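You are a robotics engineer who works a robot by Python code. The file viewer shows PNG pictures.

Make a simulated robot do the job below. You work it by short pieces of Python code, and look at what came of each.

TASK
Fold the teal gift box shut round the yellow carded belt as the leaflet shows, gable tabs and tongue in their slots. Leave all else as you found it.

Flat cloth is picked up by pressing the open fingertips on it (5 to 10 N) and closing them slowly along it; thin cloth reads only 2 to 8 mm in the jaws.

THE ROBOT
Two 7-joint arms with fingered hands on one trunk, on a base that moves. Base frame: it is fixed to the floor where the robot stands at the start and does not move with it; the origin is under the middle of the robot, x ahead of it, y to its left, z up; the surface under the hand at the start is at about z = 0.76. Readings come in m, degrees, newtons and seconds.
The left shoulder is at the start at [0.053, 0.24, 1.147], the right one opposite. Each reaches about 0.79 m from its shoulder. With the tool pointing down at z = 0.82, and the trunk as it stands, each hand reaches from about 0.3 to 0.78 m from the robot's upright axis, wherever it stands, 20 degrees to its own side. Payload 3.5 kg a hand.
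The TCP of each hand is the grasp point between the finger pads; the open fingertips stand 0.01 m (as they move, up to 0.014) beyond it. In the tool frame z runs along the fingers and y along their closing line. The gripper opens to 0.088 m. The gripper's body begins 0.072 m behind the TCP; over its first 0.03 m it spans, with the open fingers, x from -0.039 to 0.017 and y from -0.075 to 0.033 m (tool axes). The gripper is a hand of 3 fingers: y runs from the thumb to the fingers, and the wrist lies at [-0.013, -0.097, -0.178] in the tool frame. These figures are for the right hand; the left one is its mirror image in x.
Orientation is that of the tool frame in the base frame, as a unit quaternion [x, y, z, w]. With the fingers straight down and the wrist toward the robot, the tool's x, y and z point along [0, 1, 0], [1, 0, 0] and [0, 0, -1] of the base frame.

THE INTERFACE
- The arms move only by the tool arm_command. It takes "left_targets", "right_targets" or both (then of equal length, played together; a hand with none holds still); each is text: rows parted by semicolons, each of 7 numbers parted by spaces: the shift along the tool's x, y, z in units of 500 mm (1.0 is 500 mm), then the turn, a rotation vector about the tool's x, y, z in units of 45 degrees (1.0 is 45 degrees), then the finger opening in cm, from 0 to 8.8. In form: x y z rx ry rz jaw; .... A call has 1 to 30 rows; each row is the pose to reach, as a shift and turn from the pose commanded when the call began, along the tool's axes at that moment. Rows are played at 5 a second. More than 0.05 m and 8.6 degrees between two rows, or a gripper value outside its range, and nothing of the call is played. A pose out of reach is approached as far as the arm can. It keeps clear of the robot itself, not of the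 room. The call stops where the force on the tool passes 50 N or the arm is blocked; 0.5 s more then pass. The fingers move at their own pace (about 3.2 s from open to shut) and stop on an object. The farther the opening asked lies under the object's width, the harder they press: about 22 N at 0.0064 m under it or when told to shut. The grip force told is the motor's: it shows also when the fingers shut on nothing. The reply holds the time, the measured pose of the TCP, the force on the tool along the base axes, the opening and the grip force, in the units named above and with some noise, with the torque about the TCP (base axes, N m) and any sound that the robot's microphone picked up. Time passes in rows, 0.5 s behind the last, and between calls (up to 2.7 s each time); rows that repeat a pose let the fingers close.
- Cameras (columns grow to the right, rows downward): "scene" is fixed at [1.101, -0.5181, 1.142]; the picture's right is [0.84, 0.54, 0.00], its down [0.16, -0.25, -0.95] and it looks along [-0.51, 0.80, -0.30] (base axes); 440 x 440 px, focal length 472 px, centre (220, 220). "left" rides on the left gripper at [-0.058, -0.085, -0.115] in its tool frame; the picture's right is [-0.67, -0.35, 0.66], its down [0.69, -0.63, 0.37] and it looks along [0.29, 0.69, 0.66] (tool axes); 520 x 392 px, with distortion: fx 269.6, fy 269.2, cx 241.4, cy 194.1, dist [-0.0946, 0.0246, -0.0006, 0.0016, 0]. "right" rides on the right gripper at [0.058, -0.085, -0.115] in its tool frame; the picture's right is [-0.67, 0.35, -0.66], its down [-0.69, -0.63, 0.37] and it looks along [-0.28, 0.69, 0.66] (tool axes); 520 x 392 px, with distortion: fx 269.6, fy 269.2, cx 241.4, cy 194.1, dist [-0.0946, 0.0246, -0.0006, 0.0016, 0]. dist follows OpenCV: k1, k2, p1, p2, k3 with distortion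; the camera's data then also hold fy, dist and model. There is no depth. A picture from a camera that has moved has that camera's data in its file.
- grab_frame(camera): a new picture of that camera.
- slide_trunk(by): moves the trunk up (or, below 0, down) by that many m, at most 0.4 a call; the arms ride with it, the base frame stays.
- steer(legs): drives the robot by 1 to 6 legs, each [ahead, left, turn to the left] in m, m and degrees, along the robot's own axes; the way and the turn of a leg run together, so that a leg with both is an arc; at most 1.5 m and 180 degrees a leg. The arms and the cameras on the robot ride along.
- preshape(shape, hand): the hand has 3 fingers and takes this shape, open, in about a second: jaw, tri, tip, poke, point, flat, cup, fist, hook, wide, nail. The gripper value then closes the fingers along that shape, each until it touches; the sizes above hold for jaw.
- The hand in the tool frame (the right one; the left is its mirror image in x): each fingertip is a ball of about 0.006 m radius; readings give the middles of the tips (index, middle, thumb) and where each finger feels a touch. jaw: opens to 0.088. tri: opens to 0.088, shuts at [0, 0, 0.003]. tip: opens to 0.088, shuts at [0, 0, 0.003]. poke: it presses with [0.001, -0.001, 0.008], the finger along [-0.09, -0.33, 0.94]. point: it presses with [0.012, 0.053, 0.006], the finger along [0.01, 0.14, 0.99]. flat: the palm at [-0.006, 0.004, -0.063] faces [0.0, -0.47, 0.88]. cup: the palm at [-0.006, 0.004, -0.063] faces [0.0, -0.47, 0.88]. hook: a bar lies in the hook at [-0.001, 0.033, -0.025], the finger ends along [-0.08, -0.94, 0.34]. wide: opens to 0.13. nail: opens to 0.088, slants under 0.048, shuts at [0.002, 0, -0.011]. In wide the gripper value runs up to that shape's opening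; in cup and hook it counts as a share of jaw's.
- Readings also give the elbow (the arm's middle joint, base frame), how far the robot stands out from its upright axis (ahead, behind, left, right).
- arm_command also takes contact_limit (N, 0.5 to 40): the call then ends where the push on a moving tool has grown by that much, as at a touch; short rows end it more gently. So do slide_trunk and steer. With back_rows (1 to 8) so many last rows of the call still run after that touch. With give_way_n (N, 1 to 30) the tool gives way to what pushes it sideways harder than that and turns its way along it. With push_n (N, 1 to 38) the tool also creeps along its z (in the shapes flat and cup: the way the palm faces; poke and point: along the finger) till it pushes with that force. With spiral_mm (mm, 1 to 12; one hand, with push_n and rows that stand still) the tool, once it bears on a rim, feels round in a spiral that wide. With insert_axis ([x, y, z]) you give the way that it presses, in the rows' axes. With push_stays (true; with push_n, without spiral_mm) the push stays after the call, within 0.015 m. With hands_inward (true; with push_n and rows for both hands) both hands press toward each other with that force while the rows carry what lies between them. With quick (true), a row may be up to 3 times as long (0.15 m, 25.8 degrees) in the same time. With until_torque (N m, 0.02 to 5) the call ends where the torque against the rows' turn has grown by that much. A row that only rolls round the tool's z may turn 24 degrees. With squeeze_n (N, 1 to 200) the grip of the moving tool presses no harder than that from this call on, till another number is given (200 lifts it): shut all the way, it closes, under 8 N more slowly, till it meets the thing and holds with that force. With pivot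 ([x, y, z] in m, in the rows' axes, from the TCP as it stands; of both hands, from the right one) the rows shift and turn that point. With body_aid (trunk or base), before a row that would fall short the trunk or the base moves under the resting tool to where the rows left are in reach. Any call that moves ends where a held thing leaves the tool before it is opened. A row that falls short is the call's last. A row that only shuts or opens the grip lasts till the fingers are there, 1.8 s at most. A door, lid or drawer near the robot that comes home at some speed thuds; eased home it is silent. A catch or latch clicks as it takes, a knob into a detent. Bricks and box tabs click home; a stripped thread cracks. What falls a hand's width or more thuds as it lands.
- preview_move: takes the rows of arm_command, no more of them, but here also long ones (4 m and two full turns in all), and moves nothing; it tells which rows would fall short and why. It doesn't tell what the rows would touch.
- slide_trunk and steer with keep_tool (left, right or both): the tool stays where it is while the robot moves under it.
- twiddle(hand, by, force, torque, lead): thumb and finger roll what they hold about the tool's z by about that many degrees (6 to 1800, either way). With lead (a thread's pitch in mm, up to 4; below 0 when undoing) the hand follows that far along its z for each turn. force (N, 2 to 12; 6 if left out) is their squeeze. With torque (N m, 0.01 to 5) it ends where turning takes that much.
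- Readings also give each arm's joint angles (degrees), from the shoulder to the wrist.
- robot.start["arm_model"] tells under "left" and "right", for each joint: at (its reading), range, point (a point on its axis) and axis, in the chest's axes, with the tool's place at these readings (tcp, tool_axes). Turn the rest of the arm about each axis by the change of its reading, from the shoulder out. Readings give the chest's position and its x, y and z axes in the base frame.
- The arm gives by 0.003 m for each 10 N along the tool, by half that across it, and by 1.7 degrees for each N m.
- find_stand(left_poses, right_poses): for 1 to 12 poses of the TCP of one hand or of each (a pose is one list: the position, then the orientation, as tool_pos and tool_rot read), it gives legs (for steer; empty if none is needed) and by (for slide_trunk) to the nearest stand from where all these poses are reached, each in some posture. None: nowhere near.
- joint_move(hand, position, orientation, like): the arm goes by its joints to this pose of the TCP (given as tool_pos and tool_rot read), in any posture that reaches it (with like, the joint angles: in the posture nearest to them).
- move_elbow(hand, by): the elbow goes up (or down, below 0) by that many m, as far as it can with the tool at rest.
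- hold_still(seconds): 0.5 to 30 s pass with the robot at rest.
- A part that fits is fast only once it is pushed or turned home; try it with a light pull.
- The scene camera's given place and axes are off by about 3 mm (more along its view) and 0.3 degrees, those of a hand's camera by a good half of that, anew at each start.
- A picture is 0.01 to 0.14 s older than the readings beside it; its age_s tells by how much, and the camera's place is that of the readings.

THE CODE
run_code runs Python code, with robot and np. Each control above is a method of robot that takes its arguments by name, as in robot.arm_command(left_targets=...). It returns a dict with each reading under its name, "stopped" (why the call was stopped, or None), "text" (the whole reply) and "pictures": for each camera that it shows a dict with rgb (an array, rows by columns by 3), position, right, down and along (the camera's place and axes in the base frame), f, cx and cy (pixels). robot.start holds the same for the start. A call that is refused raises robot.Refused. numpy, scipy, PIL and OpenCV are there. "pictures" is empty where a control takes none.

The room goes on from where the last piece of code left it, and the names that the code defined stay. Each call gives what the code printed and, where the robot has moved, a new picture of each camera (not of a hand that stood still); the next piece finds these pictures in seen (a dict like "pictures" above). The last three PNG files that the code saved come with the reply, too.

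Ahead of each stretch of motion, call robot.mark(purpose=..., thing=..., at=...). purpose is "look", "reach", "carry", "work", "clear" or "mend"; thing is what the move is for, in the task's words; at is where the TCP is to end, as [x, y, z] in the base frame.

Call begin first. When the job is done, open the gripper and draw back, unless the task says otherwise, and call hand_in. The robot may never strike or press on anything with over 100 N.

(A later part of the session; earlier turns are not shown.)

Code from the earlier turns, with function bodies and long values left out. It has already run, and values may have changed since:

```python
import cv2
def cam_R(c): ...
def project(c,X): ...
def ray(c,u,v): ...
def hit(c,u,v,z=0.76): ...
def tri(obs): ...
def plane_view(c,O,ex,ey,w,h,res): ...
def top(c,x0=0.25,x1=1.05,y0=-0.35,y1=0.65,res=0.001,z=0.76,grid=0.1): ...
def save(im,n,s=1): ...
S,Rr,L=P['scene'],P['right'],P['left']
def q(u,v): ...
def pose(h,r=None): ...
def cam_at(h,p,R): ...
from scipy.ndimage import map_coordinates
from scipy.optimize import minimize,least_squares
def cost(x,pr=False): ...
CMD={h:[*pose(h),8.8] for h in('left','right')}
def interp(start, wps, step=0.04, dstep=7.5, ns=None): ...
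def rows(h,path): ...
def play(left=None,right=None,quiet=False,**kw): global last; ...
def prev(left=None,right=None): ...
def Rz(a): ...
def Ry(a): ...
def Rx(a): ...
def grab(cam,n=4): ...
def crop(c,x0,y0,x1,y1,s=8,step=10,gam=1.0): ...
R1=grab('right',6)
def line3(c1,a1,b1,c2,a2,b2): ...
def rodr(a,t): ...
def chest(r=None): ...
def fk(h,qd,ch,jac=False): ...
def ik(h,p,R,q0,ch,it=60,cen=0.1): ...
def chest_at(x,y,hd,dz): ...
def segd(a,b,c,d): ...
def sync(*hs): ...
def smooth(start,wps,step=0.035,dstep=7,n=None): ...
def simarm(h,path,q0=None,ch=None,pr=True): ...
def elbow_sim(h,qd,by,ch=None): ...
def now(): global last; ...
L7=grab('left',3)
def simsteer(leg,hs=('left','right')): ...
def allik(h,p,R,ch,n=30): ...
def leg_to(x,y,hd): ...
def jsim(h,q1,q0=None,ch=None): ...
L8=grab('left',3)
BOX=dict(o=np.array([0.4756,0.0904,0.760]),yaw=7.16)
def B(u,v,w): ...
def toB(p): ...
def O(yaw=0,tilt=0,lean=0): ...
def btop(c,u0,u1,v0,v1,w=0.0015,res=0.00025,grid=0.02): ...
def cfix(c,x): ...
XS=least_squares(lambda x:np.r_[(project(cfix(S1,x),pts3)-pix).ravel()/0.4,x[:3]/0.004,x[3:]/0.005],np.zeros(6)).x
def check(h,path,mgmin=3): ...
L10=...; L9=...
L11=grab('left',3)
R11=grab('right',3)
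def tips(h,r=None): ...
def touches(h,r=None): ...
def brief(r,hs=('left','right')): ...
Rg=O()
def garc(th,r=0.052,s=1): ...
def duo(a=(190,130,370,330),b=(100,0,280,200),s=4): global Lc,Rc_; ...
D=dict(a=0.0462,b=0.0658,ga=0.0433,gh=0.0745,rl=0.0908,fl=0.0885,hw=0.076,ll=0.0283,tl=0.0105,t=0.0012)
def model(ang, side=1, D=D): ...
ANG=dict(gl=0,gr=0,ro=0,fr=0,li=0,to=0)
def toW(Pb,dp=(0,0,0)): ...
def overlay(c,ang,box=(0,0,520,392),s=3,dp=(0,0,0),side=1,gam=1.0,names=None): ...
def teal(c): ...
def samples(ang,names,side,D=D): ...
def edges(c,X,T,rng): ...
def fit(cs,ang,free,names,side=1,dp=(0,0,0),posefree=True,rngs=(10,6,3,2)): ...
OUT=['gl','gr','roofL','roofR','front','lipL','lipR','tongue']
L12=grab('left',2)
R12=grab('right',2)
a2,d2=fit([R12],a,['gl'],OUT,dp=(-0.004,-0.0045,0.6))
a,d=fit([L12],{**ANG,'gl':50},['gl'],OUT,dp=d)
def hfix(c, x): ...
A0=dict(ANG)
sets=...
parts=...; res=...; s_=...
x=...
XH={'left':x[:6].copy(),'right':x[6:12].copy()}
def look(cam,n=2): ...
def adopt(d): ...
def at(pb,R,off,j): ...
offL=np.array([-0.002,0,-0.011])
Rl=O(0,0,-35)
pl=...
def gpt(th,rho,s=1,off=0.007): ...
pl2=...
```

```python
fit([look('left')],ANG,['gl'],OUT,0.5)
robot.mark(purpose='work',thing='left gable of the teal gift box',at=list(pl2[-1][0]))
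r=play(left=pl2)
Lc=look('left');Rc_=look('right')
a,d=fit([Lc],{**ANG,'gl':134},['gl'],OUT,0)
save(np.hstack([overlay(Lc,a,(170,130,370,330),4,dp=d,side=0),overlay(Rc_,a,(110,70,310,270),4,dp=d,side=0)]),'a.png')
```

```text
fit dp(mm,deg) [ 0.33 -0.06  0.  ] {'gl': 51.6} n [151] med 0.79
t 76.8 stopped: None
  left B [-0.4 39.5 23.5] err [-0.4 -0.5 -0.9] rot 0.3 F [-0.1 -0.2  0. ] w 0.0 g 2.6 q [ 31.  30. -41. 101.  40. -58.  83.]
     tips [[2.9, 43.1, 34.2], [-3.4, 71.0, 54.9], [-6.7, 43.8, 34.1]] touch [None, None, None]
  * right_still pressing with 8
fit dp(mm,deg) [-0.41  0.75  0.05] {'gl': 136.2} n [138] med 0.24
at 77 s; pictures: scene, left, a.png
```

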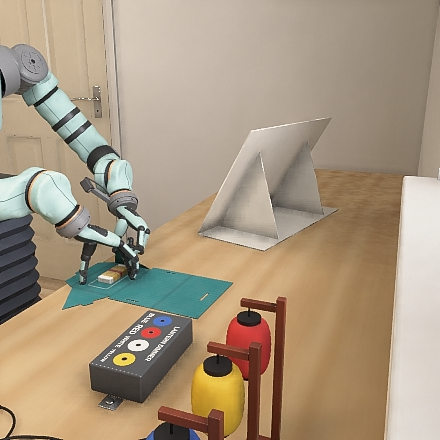

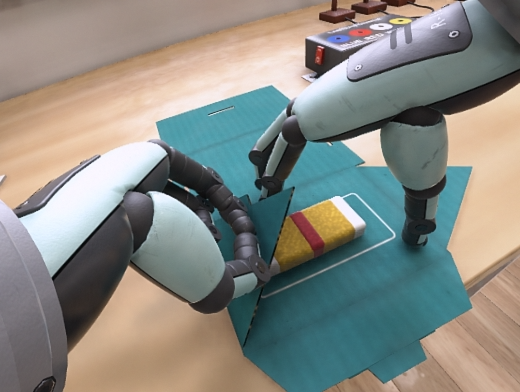

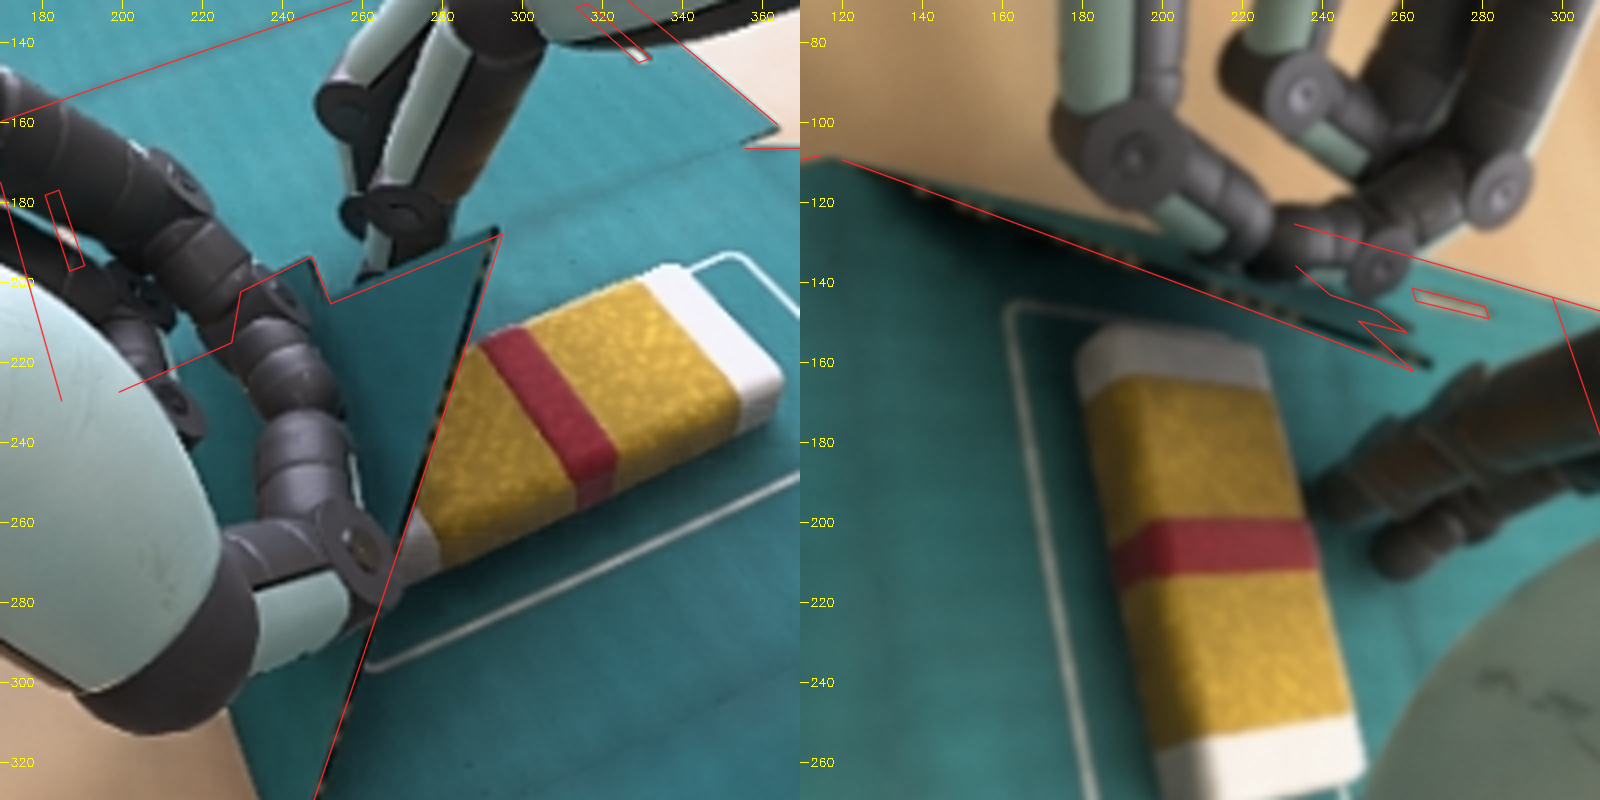

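```python
L135,R135=Lc,Rc_
r=play(left=[at(gpt(t,rho),Rl,offL,0) for t,rho in[(118,.041),(100,.043),(82,.045),(68,.047)]])
Lc=look('left');Rc_=look('right')
for g_ in(68,76,84,90): a,d=fit([Lc,Rc_],{**ANG,'gl':g_},['gl'],OUT,0.5)
a,d=fit([Lc,Rc_],{**ANG,'gl':80},['gl'],OUT,0.5)
save(np.hstack([overlay(Lc,a,(170,130,370,330),4,dp=d,side=1),overlay(Rc_,a,(110,0,310,200),4,dp=d,side=1)]),'a.png')
```

```text
t 78.0 stopped: None
  left B [-1.9 86.2 30.5] err [-1.9  1.2 -0.4] rot 0.3 F [0.2 1.1 0.4] w 0.0 g 3.5 q [ 29.  37. -38. 105.  45. -55.  79.]
     tips [[1.3, 89.8, 41.2], [-5.0, 117.6, 61.9], [-8.3, 90.5, 41.1]] touch [None, None, None]
  * right_still pressing with 8
fit dp(mm,deg) [-0.07  0.3  -0.02] {'gl': 68.8} n [173, 134] med 0.54
fit dp(mm,deg) [-0.08  0.29 -0.01] {'gl': 68.8} n [174, 133] med 0.54
fit dp(mm,deg) [-0.1   0.31 -0.02] {'gl': 68.8} n [173, 133] med 0.54
fit dp(mm,deg) [-0.44  0.47  0.03] {'gl': 71.1} n [171, 126] med 0.53
fit dp(mm,deg) [-0.08  0.29 -0.01] {'gl': 68.8} n [173, 135] med 0.53
at 78 s; pictures: scene, left, a.png
```

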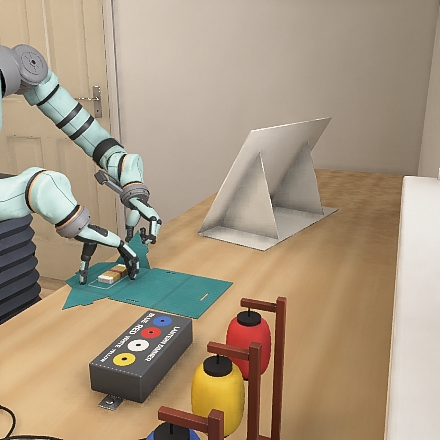

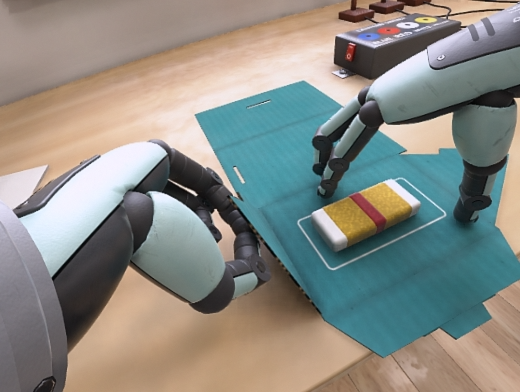

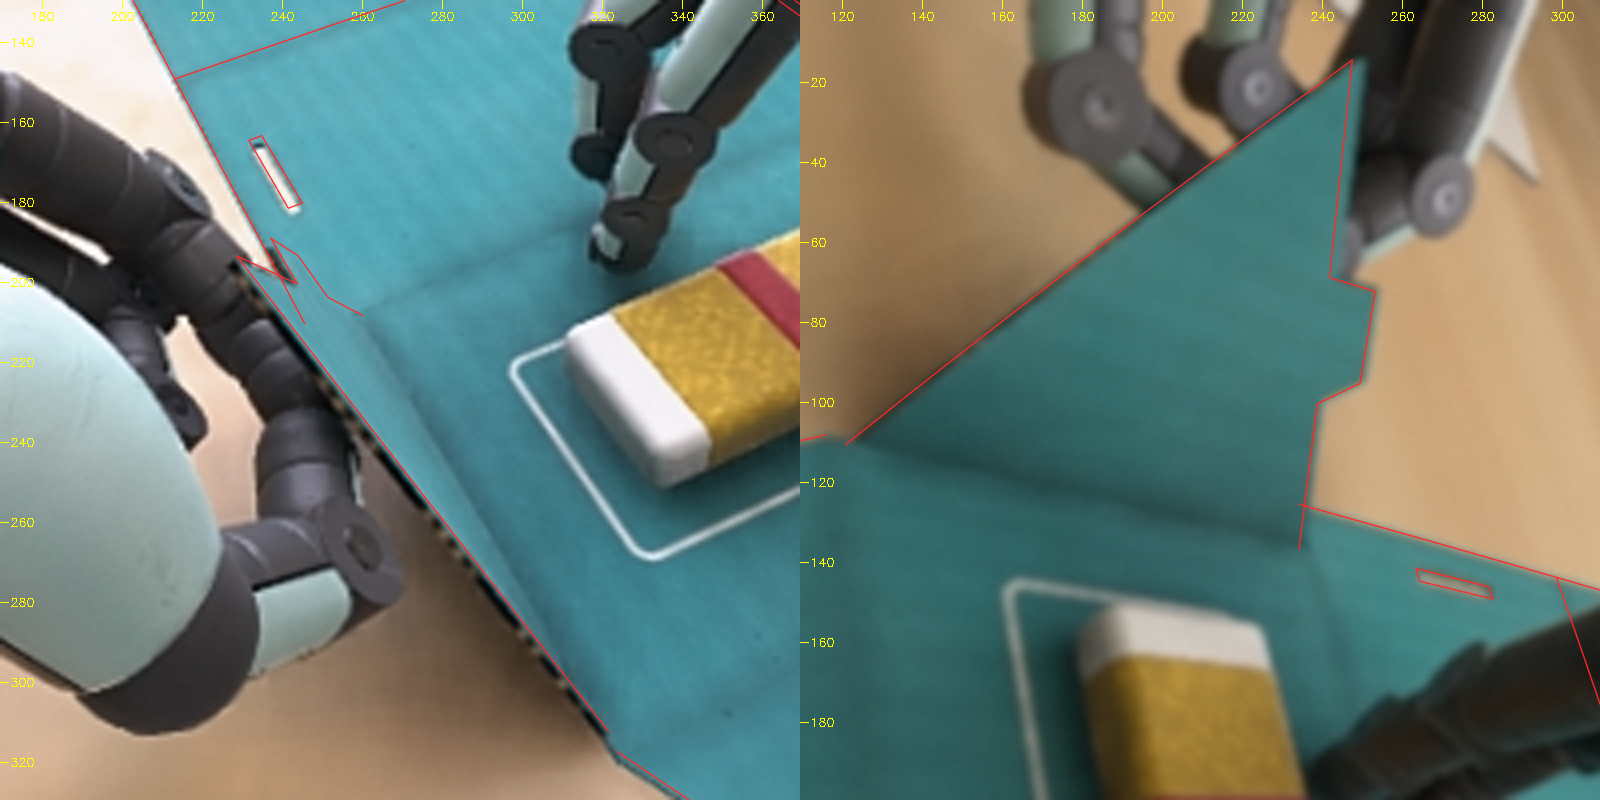

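```python
L69,R69=Lc,Rc_
robot.mark(purpose='clear',thing='left gable of the teal gift box',at=list(B(0,0.1,0.03)))
r=play(left=[at(gpt(t,rho),Rl,offL,0) for t,rho in[(54,.052)]])
Lc=look('left');Rc_=look('right')
for g_ in(56,62,68): a,d=fit([Lc,Rc_],{**ANG,'gl':g_},['gl'],OUT,0.5)
save(np.hstack([overlay(Lc,a,(170,130,370,330),4,dp=d,side=1),overlay(Rc_,a,(110,0,310,200),4,dp=d,side=1)]),'a.png')
```

```text
t 78.7 stopped: None
  left B [-0.5 97.7 26.6] err [-0.5  0.6 -1.4] rot 0.5 F [0.2 0.5 0.9] w 0.0 g 3.6 q [ 28.  39. -38. 104.  46. -54.  78.]
     tips [[2.8, 101.3, 37.3], [-3.4, 129.2, 58.0], [-6.8, 102.0, 37.2]] touch [None, None, None]
  * right_still pressing with 8
fit dp(mm,deg) [-0.14 -0.14 -0.02] {'gl': 67.4} n [175, 138] med 0.48
fit dp(mm,deg) [-0.13 -0.13 -0.02] {'gl': 67.4} n [175, 138] med 0.48
fit dp(mm,deg) [-0.13 -0.13 -0.02] {'gl': 67.4} n [175, 138] med 0.48
at 79 s; pictures: scene, left, a.png
```

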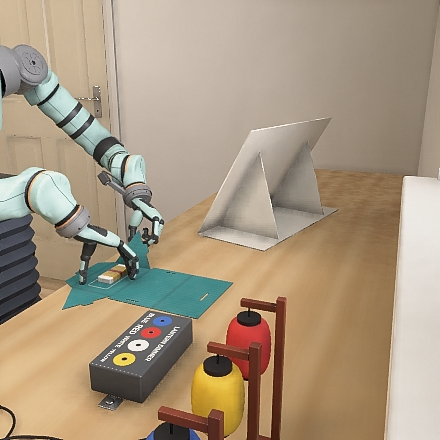

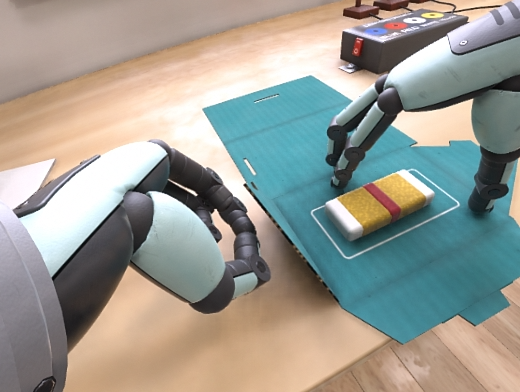

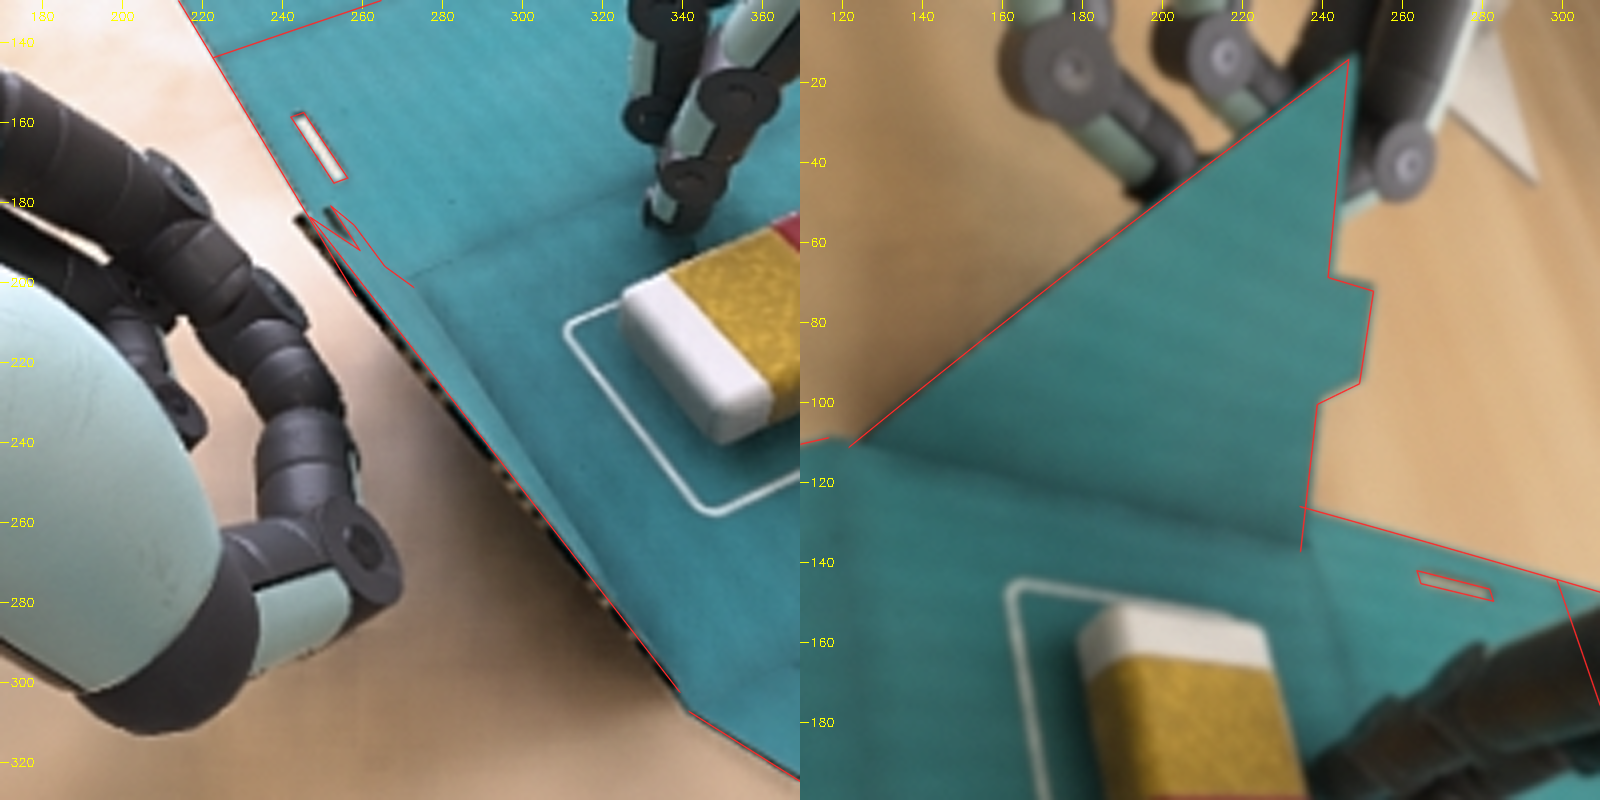

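```python
L67,R67=Lc,Rc_;ANG['gl']=67.4
save(np.hstack([btop(Lc,-0.05,0.05,-0.06,0.06,0.0155,0.0002,0.01),btop(Rc_,-0.05,0.05,-0.06,0.06,0.0155,0.0002,0.01)]),'a.png')
sync('right')
Rp=O(0,0)
pr=smooth(CMD['right'],[(CMD['right'][0]+[0,0,0.018],CMD['right'][1],7.4),(B(0.003,0,0.027),Rp,5.2),(B(0.003,0,0.0135),Rp,4.8)],0.01,7)
check('right',pr);_=prev(right=pr)
```

```text
sim right: err 0.0000 margin 35 leaf 0.302 q [ 42.  12. -47.  90.  33. -99.  88.] elbow [ 0.256 -0.194  0.914] min wrist z 0.951
every row is in reach
right fingertips at the last pose, as now bent (base frame): [[0.52, 0.098, 0.765], [0.522, 0.084, 0.765], [0.431, 0.08, 0.767]]
at 79 s; pictures: scene, a.png
```

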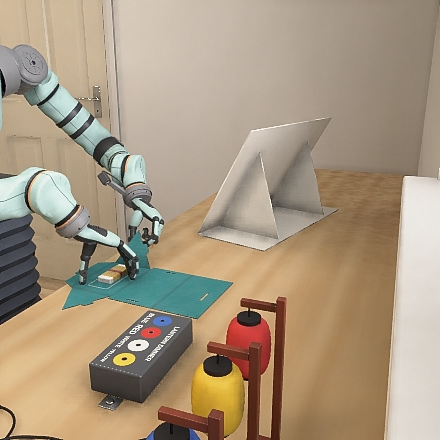

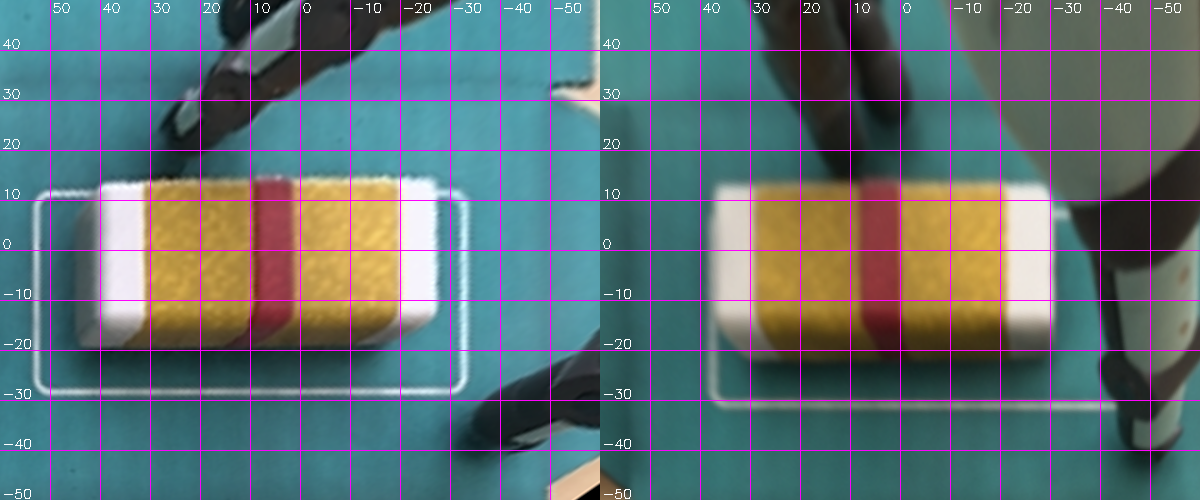

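```python
robot.mark(purpose='reach',thing='yellow carded belt',at=list(B(0.0025,0.004,0.0135)))
pr=smooth(CMD['right'],[(CMD['right'][0]+[0,0,0.02],CMD['right'][1],7.4),(B(0.0025,0.004,0.03),Rp,5.2),(B(0.0025,0.004,0.018),Rp,4.8)],0.012,7.5)
r=play(right=pr)
def goto(h,p,R=None,j=None,n=2,**kw):
    # short move that ends at the measured pose p: the present tracking error is taken off
    e=pose(h)[0]-CMD[h][0];CMD[h][0]=CMD[h][0]+e
    return play(**{h:interp(CMD[h],[(p,CMD[h][1] if R is None else R,CMD[h][2] if j is None else j)],ns=[n])},**kw)
if not r['stopped']:
    r=goto('right',B(0.0025,0.004,0.0125),n=2)
    r=play(right=[(CMD['right'][0],Rp,0)],squeeze_n=10)
```

```text
t 80.9 stopped: None
  right B [ 2.9  3.3 13.2] err [ 0.4 -0.7 -4.8] rot 1.1 F [-0.4  0.5  0.2] w 0.048 g 0.1 q [  42.   11.  -46.   91.   34. -102.   89.]
     tips [[32.9, 7.7, 9.6], [32.9, -6.2, 9.1], [-27.0, 3.3, 11.0]] touch [None, None, None]
t 81.6 stopped: None
  right B [ 2.9  3.5 12.8] err [ 0.4 -0.5  0.3] rot 1.2 F [ 0.3  0.8 -0.3] w 0.0485 g 0.1 q [  42.   11.  -46.   91.   34. -102.   89.]
     tips [[33.0, 7.8, 9.2], [32.9, -6.1, 8.7], [-27.7, 3.4, 9.6]] touch [None, None, None]
t 83.6 stopped: None
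  right B [ 2.9  3.7 12.8] err [ 0.4 -0.3  0.3] rot 1.2 F [-0.1 -0.2  0.2] w 0.0251 g 10.2 q [  42.   11.  -46.   91.   34. -102.   89.]
     tips [[20.0, 10.1, 9.1], [20.7, -5.1, 9.3], [-18.4, 3.8, 9.9]] touch [[17.1, 9.8, 9.0], [16.7, -4.9, 9.6], [-14.1, 3.8, 9.8]]
at 84 s; pictures: scene, right
```

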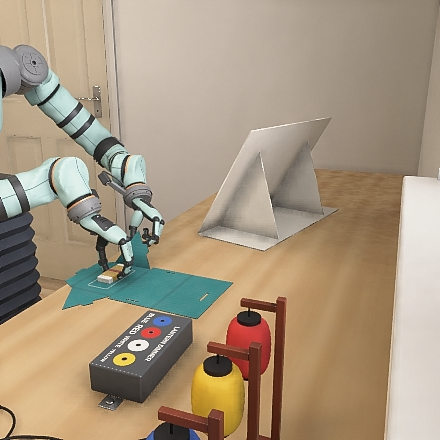

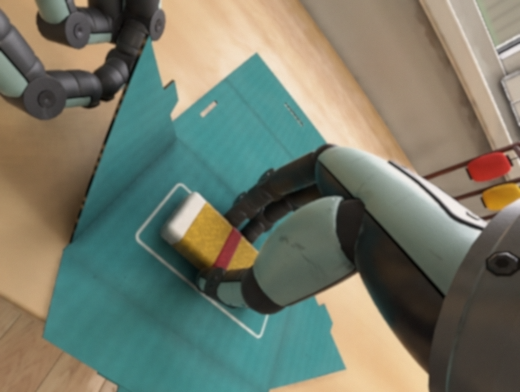

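```python
robot.mark(purpose='carry',thing='yellow carded belt',at=list(B(0.085,-0.03,0.0125)))
r=play(right=smooth(CMD['right'],[(B(0.008,0.002,0.024),Rp,0),(B(0.08,-0.028,0.024),Rp,0),(B(0.085,-0.03,0.0135),Rp,0)],0.016))
r=play(right=[tuple(CMD['right'])]*3,push_n=4,push_stays=True)
robot.mark(purpose='work',thing='left gable of the teal gift box',at=list(B(0,0.016,0.002)))
pl=[at(gpt(t,rho,off=o_),Rl,offL,0) for t,rho,o_ in[(68,.048,.007),(84,.046,.007),(100,.045,.0075),(116,.045,.008),(132,.045,.0085),(146,.045,.009),(158,.045,.0095),(167,.045,.01)]]
if check('left',pl): r=play(left=pl)
Lc=look('left');Rc_=look('right')
save(np.hstack([overlay(Lc,{**ANG,'gl':167},(170,150,370,350),4,side=-1,names=['gl']),overlay(Rc_,{**ANG,'gl':167},(0,150,200,350),4,side=-1,names=['gl'])]),'a.png')
```

```text
t 85.5 stopped: None
  right B [ 85.6 -29.7  14.1] err [0.6 0.3 0.6] rot 0.9 F [-0.8 -0.3  0. ] w 0.0251 g 9.7 q [ 52.  14. -44.  74.  36. -86.  78.]
     tips [[102.6, -23.3, 10.4], [103.4, -38.5, 10.6], [64.2, -29.7, 11.1]] touch [[100.3, -23.6, 10.7], [99.6, -38.6, 11.5], [68.7, -29.4, 10.7]]
t 86.3 stopped: None
  right B [ 86.7 -30.5  12.6] err [ 1.7 -0.5 -0.9] rot 0.8 F [-0.3 -0.3  2.5] w 0.025 g 10.3 q [ 52.  14. -44.  74.  36. -86.  78.]
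     tips [[103.8, -24.1, 9.0], [104.5, -39.3, 9.1], [65.3, -30.5, 9.6]] touch [[101.4, -25.8, 9.7], [100.6, -39.5, 9.5], [69.3, -30.3, 9.9]]
  * right_still pressing with 4
  sim left: err 0.0000 margin 40 leaf 0.195 q [ 31.  26. -42.  97.  36. -57.  83.] elbow [0.138 0.389 0.902] min wrist z 0.908
t 88.4 stopped: None
  left B [-1.1 19.9  7.3] err [-1.1 -0.7 -2.8] rot 0.4 F [ 0.7 -0.3  0.7] w 0.0 g 2.3 q [ 31.  26. -42.  98.  36. -57.  83.]
     tips [[2.2, 23.5, 18.0], [-4.0, 51.4, 38.8], [-8.2, 26.0, 17.9]] touch [None, None, None]
  * right_still pressing with 4
at 88 s; pictures: scene, right, left, a.png
```

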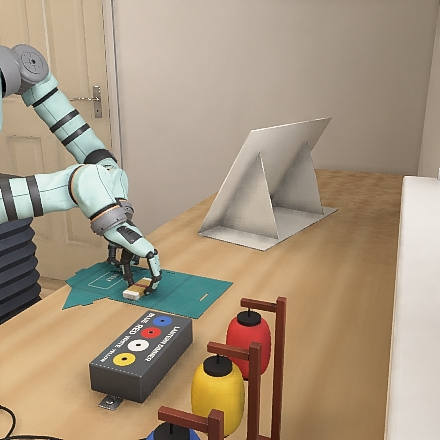

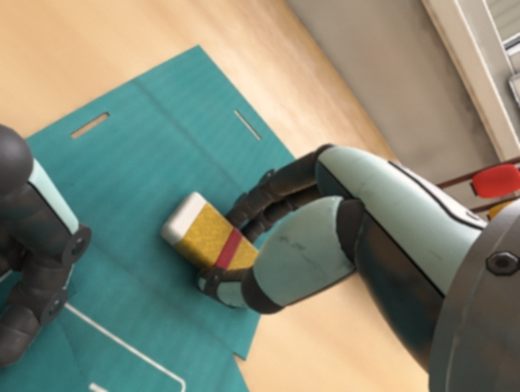

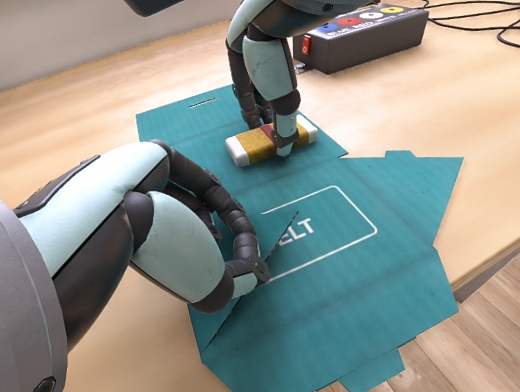

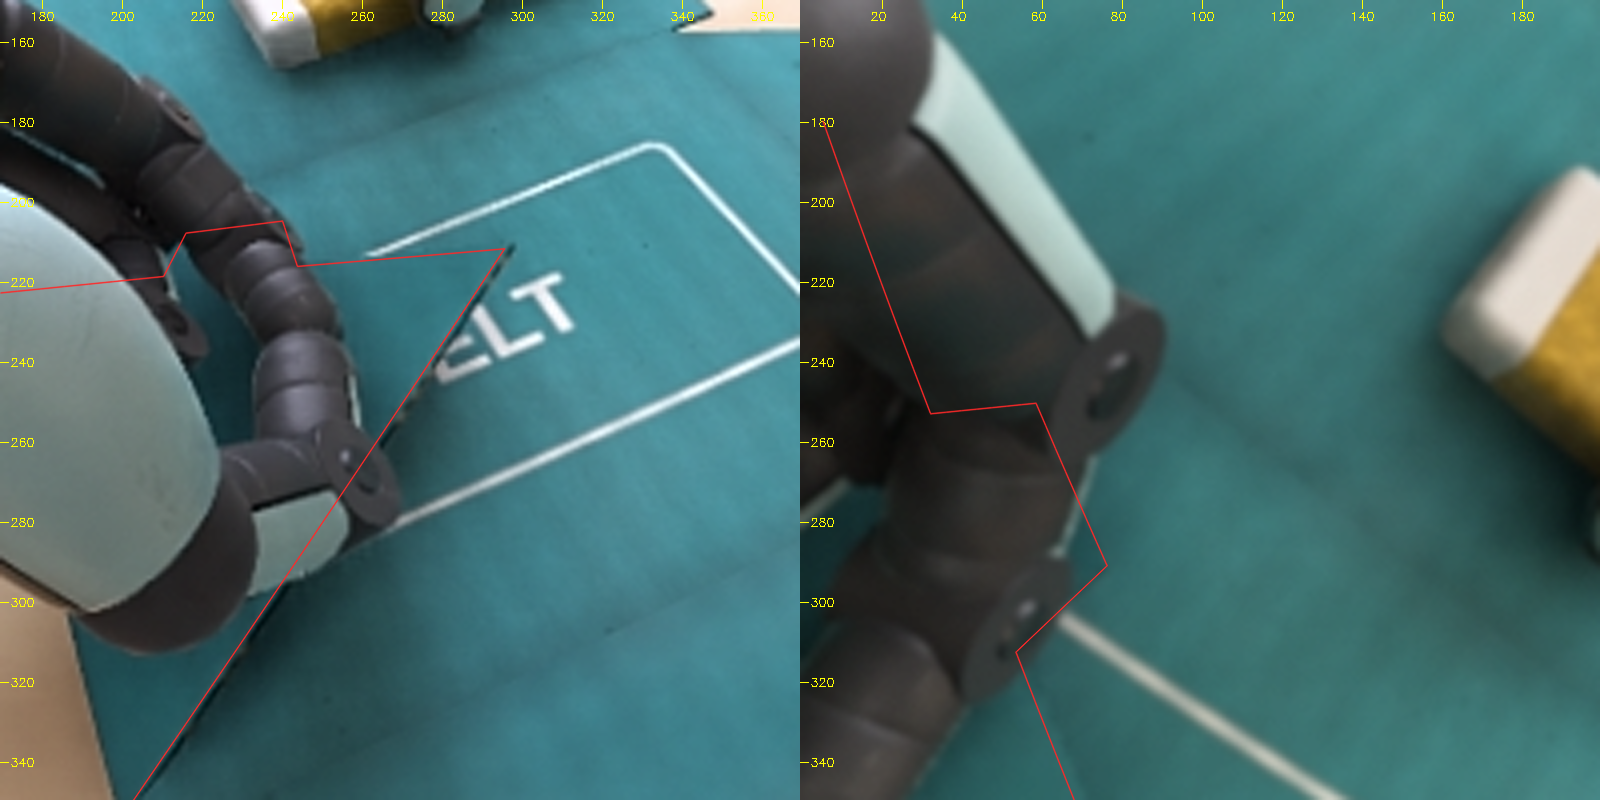

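```python
L167=Lc
r=play(left=interp(CMD['left'],[(CMD['left'][0]+[0,0,-0.011],Rl,0)],ns=[8]),contact_limit=2)
L180=look('left')
robot.mark(purpose='clear',thing='left gable of the teal gift box',at=list(B(0,0.085,0.035)))
r=play(left=[at(gpt(t,rho,off=o_),Rl,offL,0) for t,rho,o_ in[(160,.045,.0095),(138,.046,.0085),(116,.047,.008),(96,.048,.007),(84,.049,.007),(74,.05,.007)]])
Lc=look('left');Rc_=look('right')
for g_ in(84,90): a,d=fit([Lc],{**ANG,'gl':g_},['gl'],OUT,0)
save(np.hstack([overlay(L180,{**ANG,'gl':180},(170,150,370,350),4,side=-1,names=['gl']),overlay(Lc,a,(170,150,370,350),4,dp=d,side=0)]),'a.png')
```

```text
t 90.0 stopped: stopped in row 6 (left hand): the force on the tool changed by as much as was asked; the commanded pose now lies on the row's line, as far along as the tool got
  left B [ 0.3 22.6  2.9] err [0.3 1.9 3.8] rot 0.4 F [-0.4  0.2  1.1] w 0.0 g 4.3 q [ 31.  26. -42.  97.  36. -56.  83.]
     tips [[3.6, 26.2, 13.6], [-2.1, 55.0, 36.3], [-5.6, 28.9, 13.4]] touch [None, None, None]
  * right_still pressing with 4
t 91.7 stopped: None
  left B [-1.3 81.5 37. ] err [-1.3 -0.   0.9] rot 0.4 F [ 0.3 -0.   0.2] w 0.0 g 2.6 q [ 29.  36. -38. 106.  44. -58.  81.]
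     tips [[2.0, 85.0, 47.7], [-4.3, 113.3, 70.0], [-7.7, 87.1, 47.2]] touch [None, None, None]
  * right_still pressing with 4
fit dp(mm,deg) [-0.65  0.28 -0.02] {'gl': 78.1} n [184] med 0.25
fit dp(mm,deg) [-0.65  0.2   0.01] {'gl': 93.3} n [169] med 0.25
at 92 s; pictures: scene, left, a.png
```

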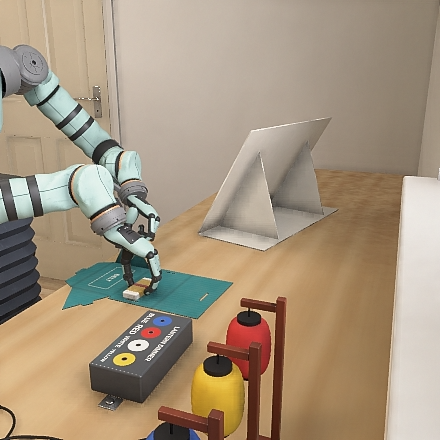

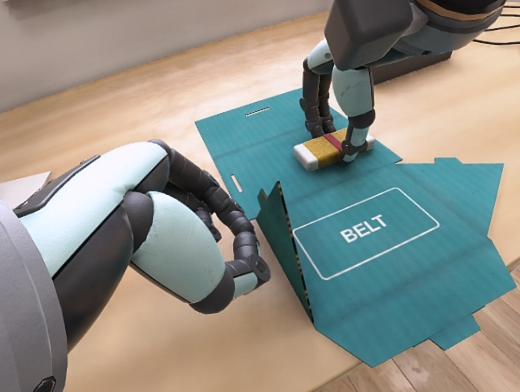

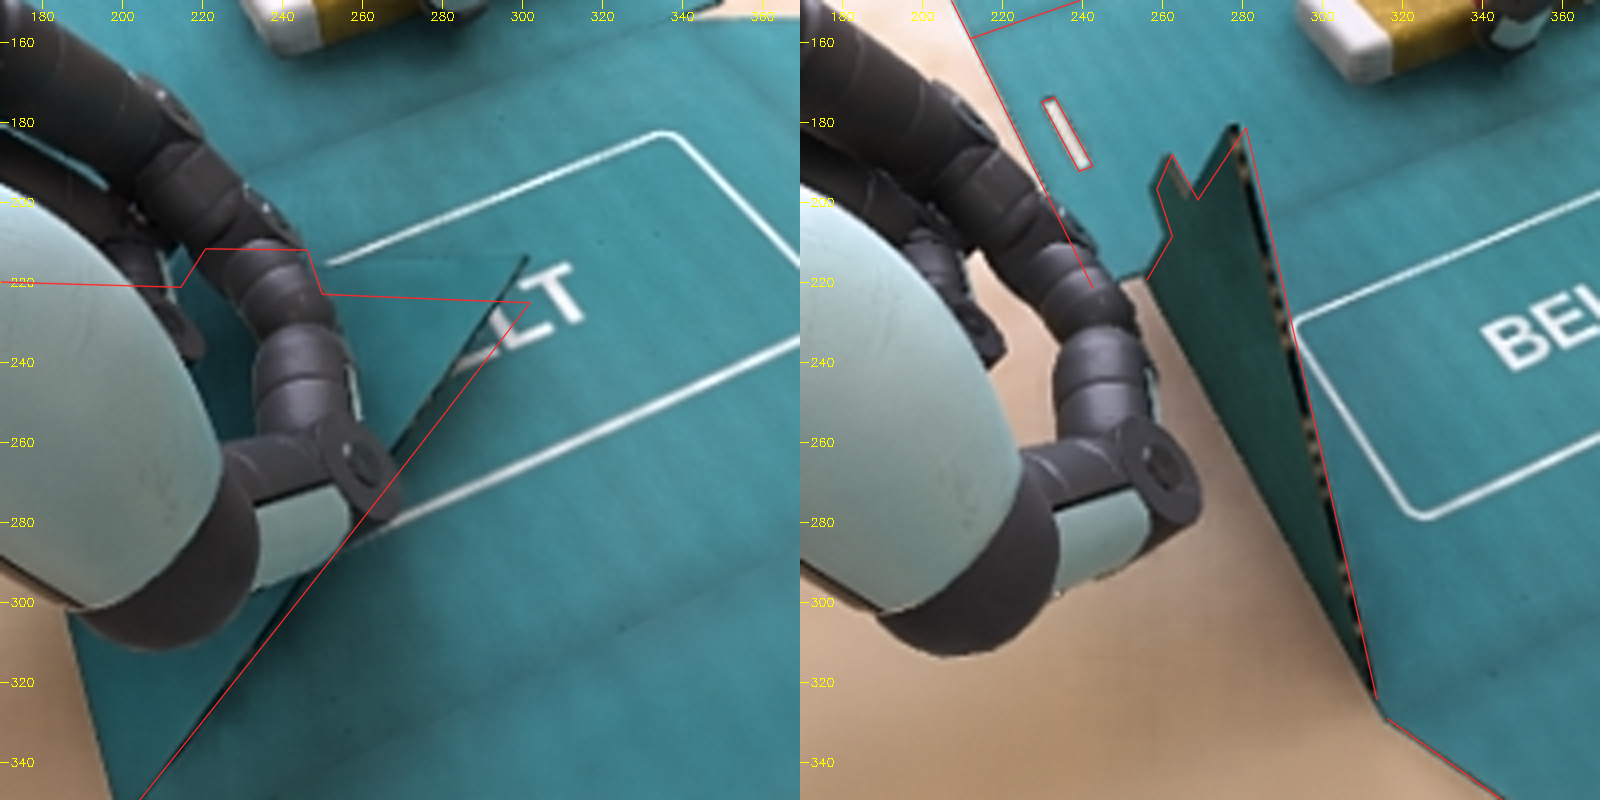

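```python
import inspect
D.update(b=0.0655,sv=0.0661,gh=0.075)
def model(ang,side=1,D=D):
    a,b,t=D['a'],D['b'],D['t'];h=t;out={};s=(side-1)*t/2;sv=D['sv']
    def d2(th): th=np.radians(th);return np.array([np.cos(th),np.sin(th)]),np.array([-np.sin(th),np.cos(th)])
    for n,sg in(('gl',1),('gr',-1)):
        e,nn=d2(ang[n]);pl=[(-D['ga'],0),(0,D['gh']),(0.0158,0.048),(0.0252,0.0492),(0.0333,0.0345),(0.0272,0.0285),(D['ga'],0)]
        out[n]=np.array([[u,sg*(b+r*e[0]+s*nn[0]),h+r*e[1]+s*nn[1]] for u,r in pl])
    def panel(o,th,pl,sg=1):
        e,nn=d2(th);return np.array([[sg*(o[0]+r*e[0]+s*nn[0]),v,o[1]+r*e[1]+s*nn[1]] for r,v in pl]),e
    hw=D['hw'];o=np.array([a,h])
    out['roofL'],e=panel(o,ang['ro'],[(0,hw),(D['rl'],hw)]);out['roofR'],e=panel(o,ang['ro'],[(0,-hw),(D['rl'],-hw)])
    for n,sg in(('slotL',1),('slotR',-1)): out[n],_=panel(o,ang['ro'],[(0.032,sg*(sv-.0016)),(0.058,sg*(sv-.0016)),(0.058,sg*(sv+.0016)),(0.032,sg*(sv+.0016)),(0.032,sg*(sv-.0016))])
    o2=o+D['rl']*e;th=ang['ro']+ang['fr']
    out['ridge'],_=panel(o2,th,[(0,hw),(0,-hw)])
    out['front'],_=panel(o2,th,[(0,hw),(D['fl'],hw),(D['fl'],-hw),(0,-hw)])
    out['slotT'],_=panel(o2,th,[(0.0613,.016),(0.0653,.016),(0.0653,-.016),(0.0613,-.016),(0.0613,.016)])
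    out['lipL'],e=panel(o,ang['li'],[(0,b),(D['ll'],0.0505),(D['ll'],0.016)],-1);out['lipR'],e=panel(o,ang['li'],[(0,-b),(D['ll'],-0.0505),(D['ll'],-0.016)],-1)
    out['tongue'],_=panel(o+D['ll']*e,ang['li']+ang['to'],[(0,.0155),(D['tl'],.0122),(D['tl'],-.0122),(0,-.0155)],-1)
    return out
def hitB(c,uv,n,k):
    o=toB(c['position']);dd=Rz(-BOX['yaw']).apply(ray(c,*uv));n=np.array(n,float);return o+dd*(k-o@n)/(dd@n)
def gable_edge(c,name,g_,d,rng=7):
    # find the dark front edge of a gable and give its v against height
    out=[]
    pl=model({**ANG,name:g_},0)[name];G=cv2.GaussianBlur((c['rgb'][...,1].astype(float)-c['rgb'][...,0]*0.55),(0,0),0.6)
    for t in np.linspace(0.08,0.95,30):
        Pb=pl[0]+t*(pl[1]-pl[0]);dv=np.arange(-rng,rng+.01,0.1)*0.0005
        val=0
        for dt in np.linspace(-0.03,0.03,7):
            uv=project(c,toW(Pb+dt*(pl[1]-pl[0])+dv[:,None]*[0,1,0],d));val=val+map_coordinates(G,[uv[:,1],uv[:,0]],order=3)
        out.append((Pb[2],Pb[1]+dv[val.argmin()]))
    out=np.array(out);s=least_squares(lambda x:(x[0]+x[1]*out[:,0]-np.abs(out[:,1]))*1000,[0.066,0],loss='soft_l1',f_scale=0.2).x
    print(name,'base v %.2f mm, at tab %.2f mm, angle %.2f'%(s[0]*1000,(s[0]+s[1]*0.04)*1000,90-np.degrees(np.arctan(s[1]))));return out
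a,d=fit([Lc],{**ANG,'gl':91},[],[n for n in OUT if n!='gl']+['slotL'],0.5,rngs=(4,2))
o=gable_edge(Lc,'gl',91,d)
L90=Lc
save(np.hstack([overlay(L180,{**ANG,'gl':173},(220,160,340,340),6,dp=d,side=-1,names=['gl']),overlay(Lc,{**ANG,'gl':90},(220,160,340,340),6,dp=d,side=0)]),'a.png')
```

```text
fit dp(mm,deg) [-0.67  0.27  0.  ] {} n [176] med 0.26
gl base v 66.27 mm, at tab 64.66 mm, angle 92.31
at 92 s; pictures: a.png
```

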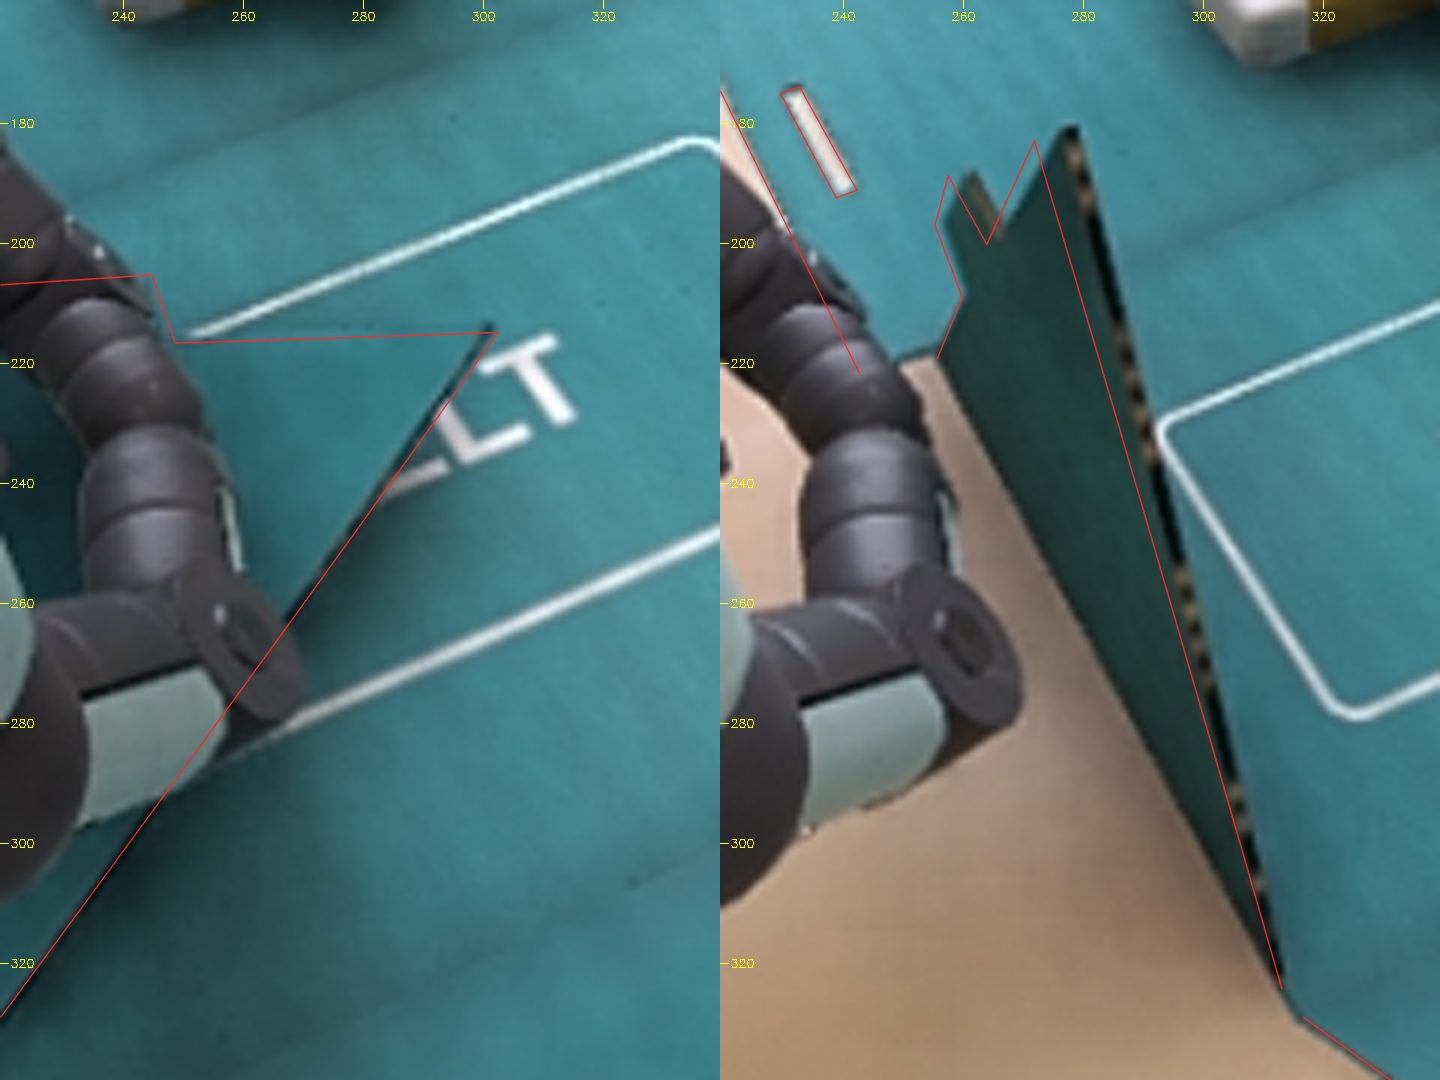

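```python
ANG['gl']=92.3
for yw,tl in[(-10,35),(-20,35),(-30,35),(-45,35),(-70,35),(-20,25)]:
    Rh=O(yw,tl)
    pl=smooth(CMD['left'],[(B(-0.04,0.10,0.06),O(yw*.3,tl*.3,-25),0),(B(-0.095,0.075,0.06),O(yw*.8,tl*.8,-5),0),(B(-0.04,0.035,0.03),Rh,0),(B(-0.04,0.035,0.008),Rh,0)],0.02)
    print(yw,tl);check('left',pl)
```

```text
-10 35
  sim left: err 0.0000 margin 16 leaf 0.209 q [ 21.  22. -56. 105. -26. -67.  93.] elbow [0.08  0.368 0.871] min wrist z 0.858
-20 35
  sim left: err 0.0000 margin 16 leaf 0.207 q [ 19.  26. -53. 107. -24. -52.  83.] elbow [0.073 0.389 0.878] min wrist z 0.858
-30 35
  sim left: err 0.0000 margin 16 leaf 0.207 q [ 19.  30. -50. 106. -19. -38.  70.] elbow [0.072 0.406 0.885] min wrist z 0.858
-45 35
  sim left: err 0.0000 margin 18 leaf 0.206 q [ 25.  37. -52. 103.  -3. -20.  51.] elbow [0.095 0.438 0.911] min wrist z 0.858
-70 35
  sim left: err 0.0000 margin 23 leaf 0.179 q [ 52.  48. -80.  92.  19.  14.  29.] elbow [0.193 0.468 1.005] min wrist z 0.858
-20 25
  sim left: err 0.0000 margin 15 leaf 0.207 q [ 26.  28. -55. 109.  -3. -64.  78.] elbow [0.106 0.397 0.891] min wrist z 0.888
at 92 s; pictures: none, as the robot has not moved
```

```python
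Rh=O(-25,30)
robot.mark(purpose='reach',thing='floor panel of the teal gift box',at=list(B(-0.039,0.037,0.008)))
pl=smooth(CMD['left'],[(B(-0.045,0.095,0.05),O(-8,10,-24),0),(B(-0.095,0.066,0.05),Rh,0)],0.02)
if check('left',pl):
    r=play(left=pl)
    last=robot.preshape(shape='poke',hand='left');CMD['left'][2]=8.8;brief(last);print(last['left_fingertips'])
    Lc=look('left');a,d=fit([Lc],ANG,[],[n for n in OUT if n!='gl']+['slotL'],0.5,rngs=(4,2));o=gable_edge(Lc,'gl',91,d)
    save(overlay(Lc,{**ANG,'gl':90},dp=d,side=0),'a.png')
```

```text
sim left: err 0.0000 margin 18 leaf 0.211 q [ 14.  36. -51. 126.  -7. -59.  70.] elbow [0.039 0.433 0.895] min wrist z 0.916
t 93.7 stopped: None
  left B [-95.7  62.3  49.4] err [-0.7 -3.7 -0.6] rot 0.5 F [ 0.3 -0.6  0.2] w 0.0 g 3.2 q [ 15.  35. -52. 126.  -7. -61.  71.]
     tips [[-99.4, 60.3, 60.4], [-115.5, 79.0, 87.3], [-107.3, 64.9, 57.4]] touch [None, None, None]
  * right_still pressing with 4
t 95.3 stopped: None
  left B [-95.6  62.4  49.5] err [-0.6 -3.6 -0.5] rot 0.5 F [ 1.   0.8 -0.7] w 0.0 g 0.0 q [ 15.  36. -52. 126.  -7. -61.  71.]
     tips [[-88.1, 58.2, 50.0], [-110.7, 77.9, 78.8], [-113.1, 60.6, 78.1]] touch [None, None, None]
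  right B [ 86.3 -30.7  12.6] err [-0.3 -0.2  0. ] rot 0.0 F [-0.6  0.4  4.2] w 0.0254 g 9.6 q [ 52.  14. -44.  74.  36. -86.  78.]
     tips [[104.4, -25.5, 9.3], [104.6, -38.3, 8.9], [65.0, -30.7, 9.6]] touch [[99.9, -26.0, 9.0], [100.1, -38.3, 10.2], [69.1, -31.2, 10.2]]
  * right_still pressing with 4
[[-0.0007, 0.0077, 0.0038], [0.0079, -0.003, -0.0354], [-0.0088, 0.0011, -0.0324]]
fit dp(mm,deg) [-2.03 -0.08 -0.17] {} n [74] med 0.43
gl base v 66.38 mm, at tab 64.55 mm, angle 92.62
at 95 s; pictures: scene, left, a.png
```

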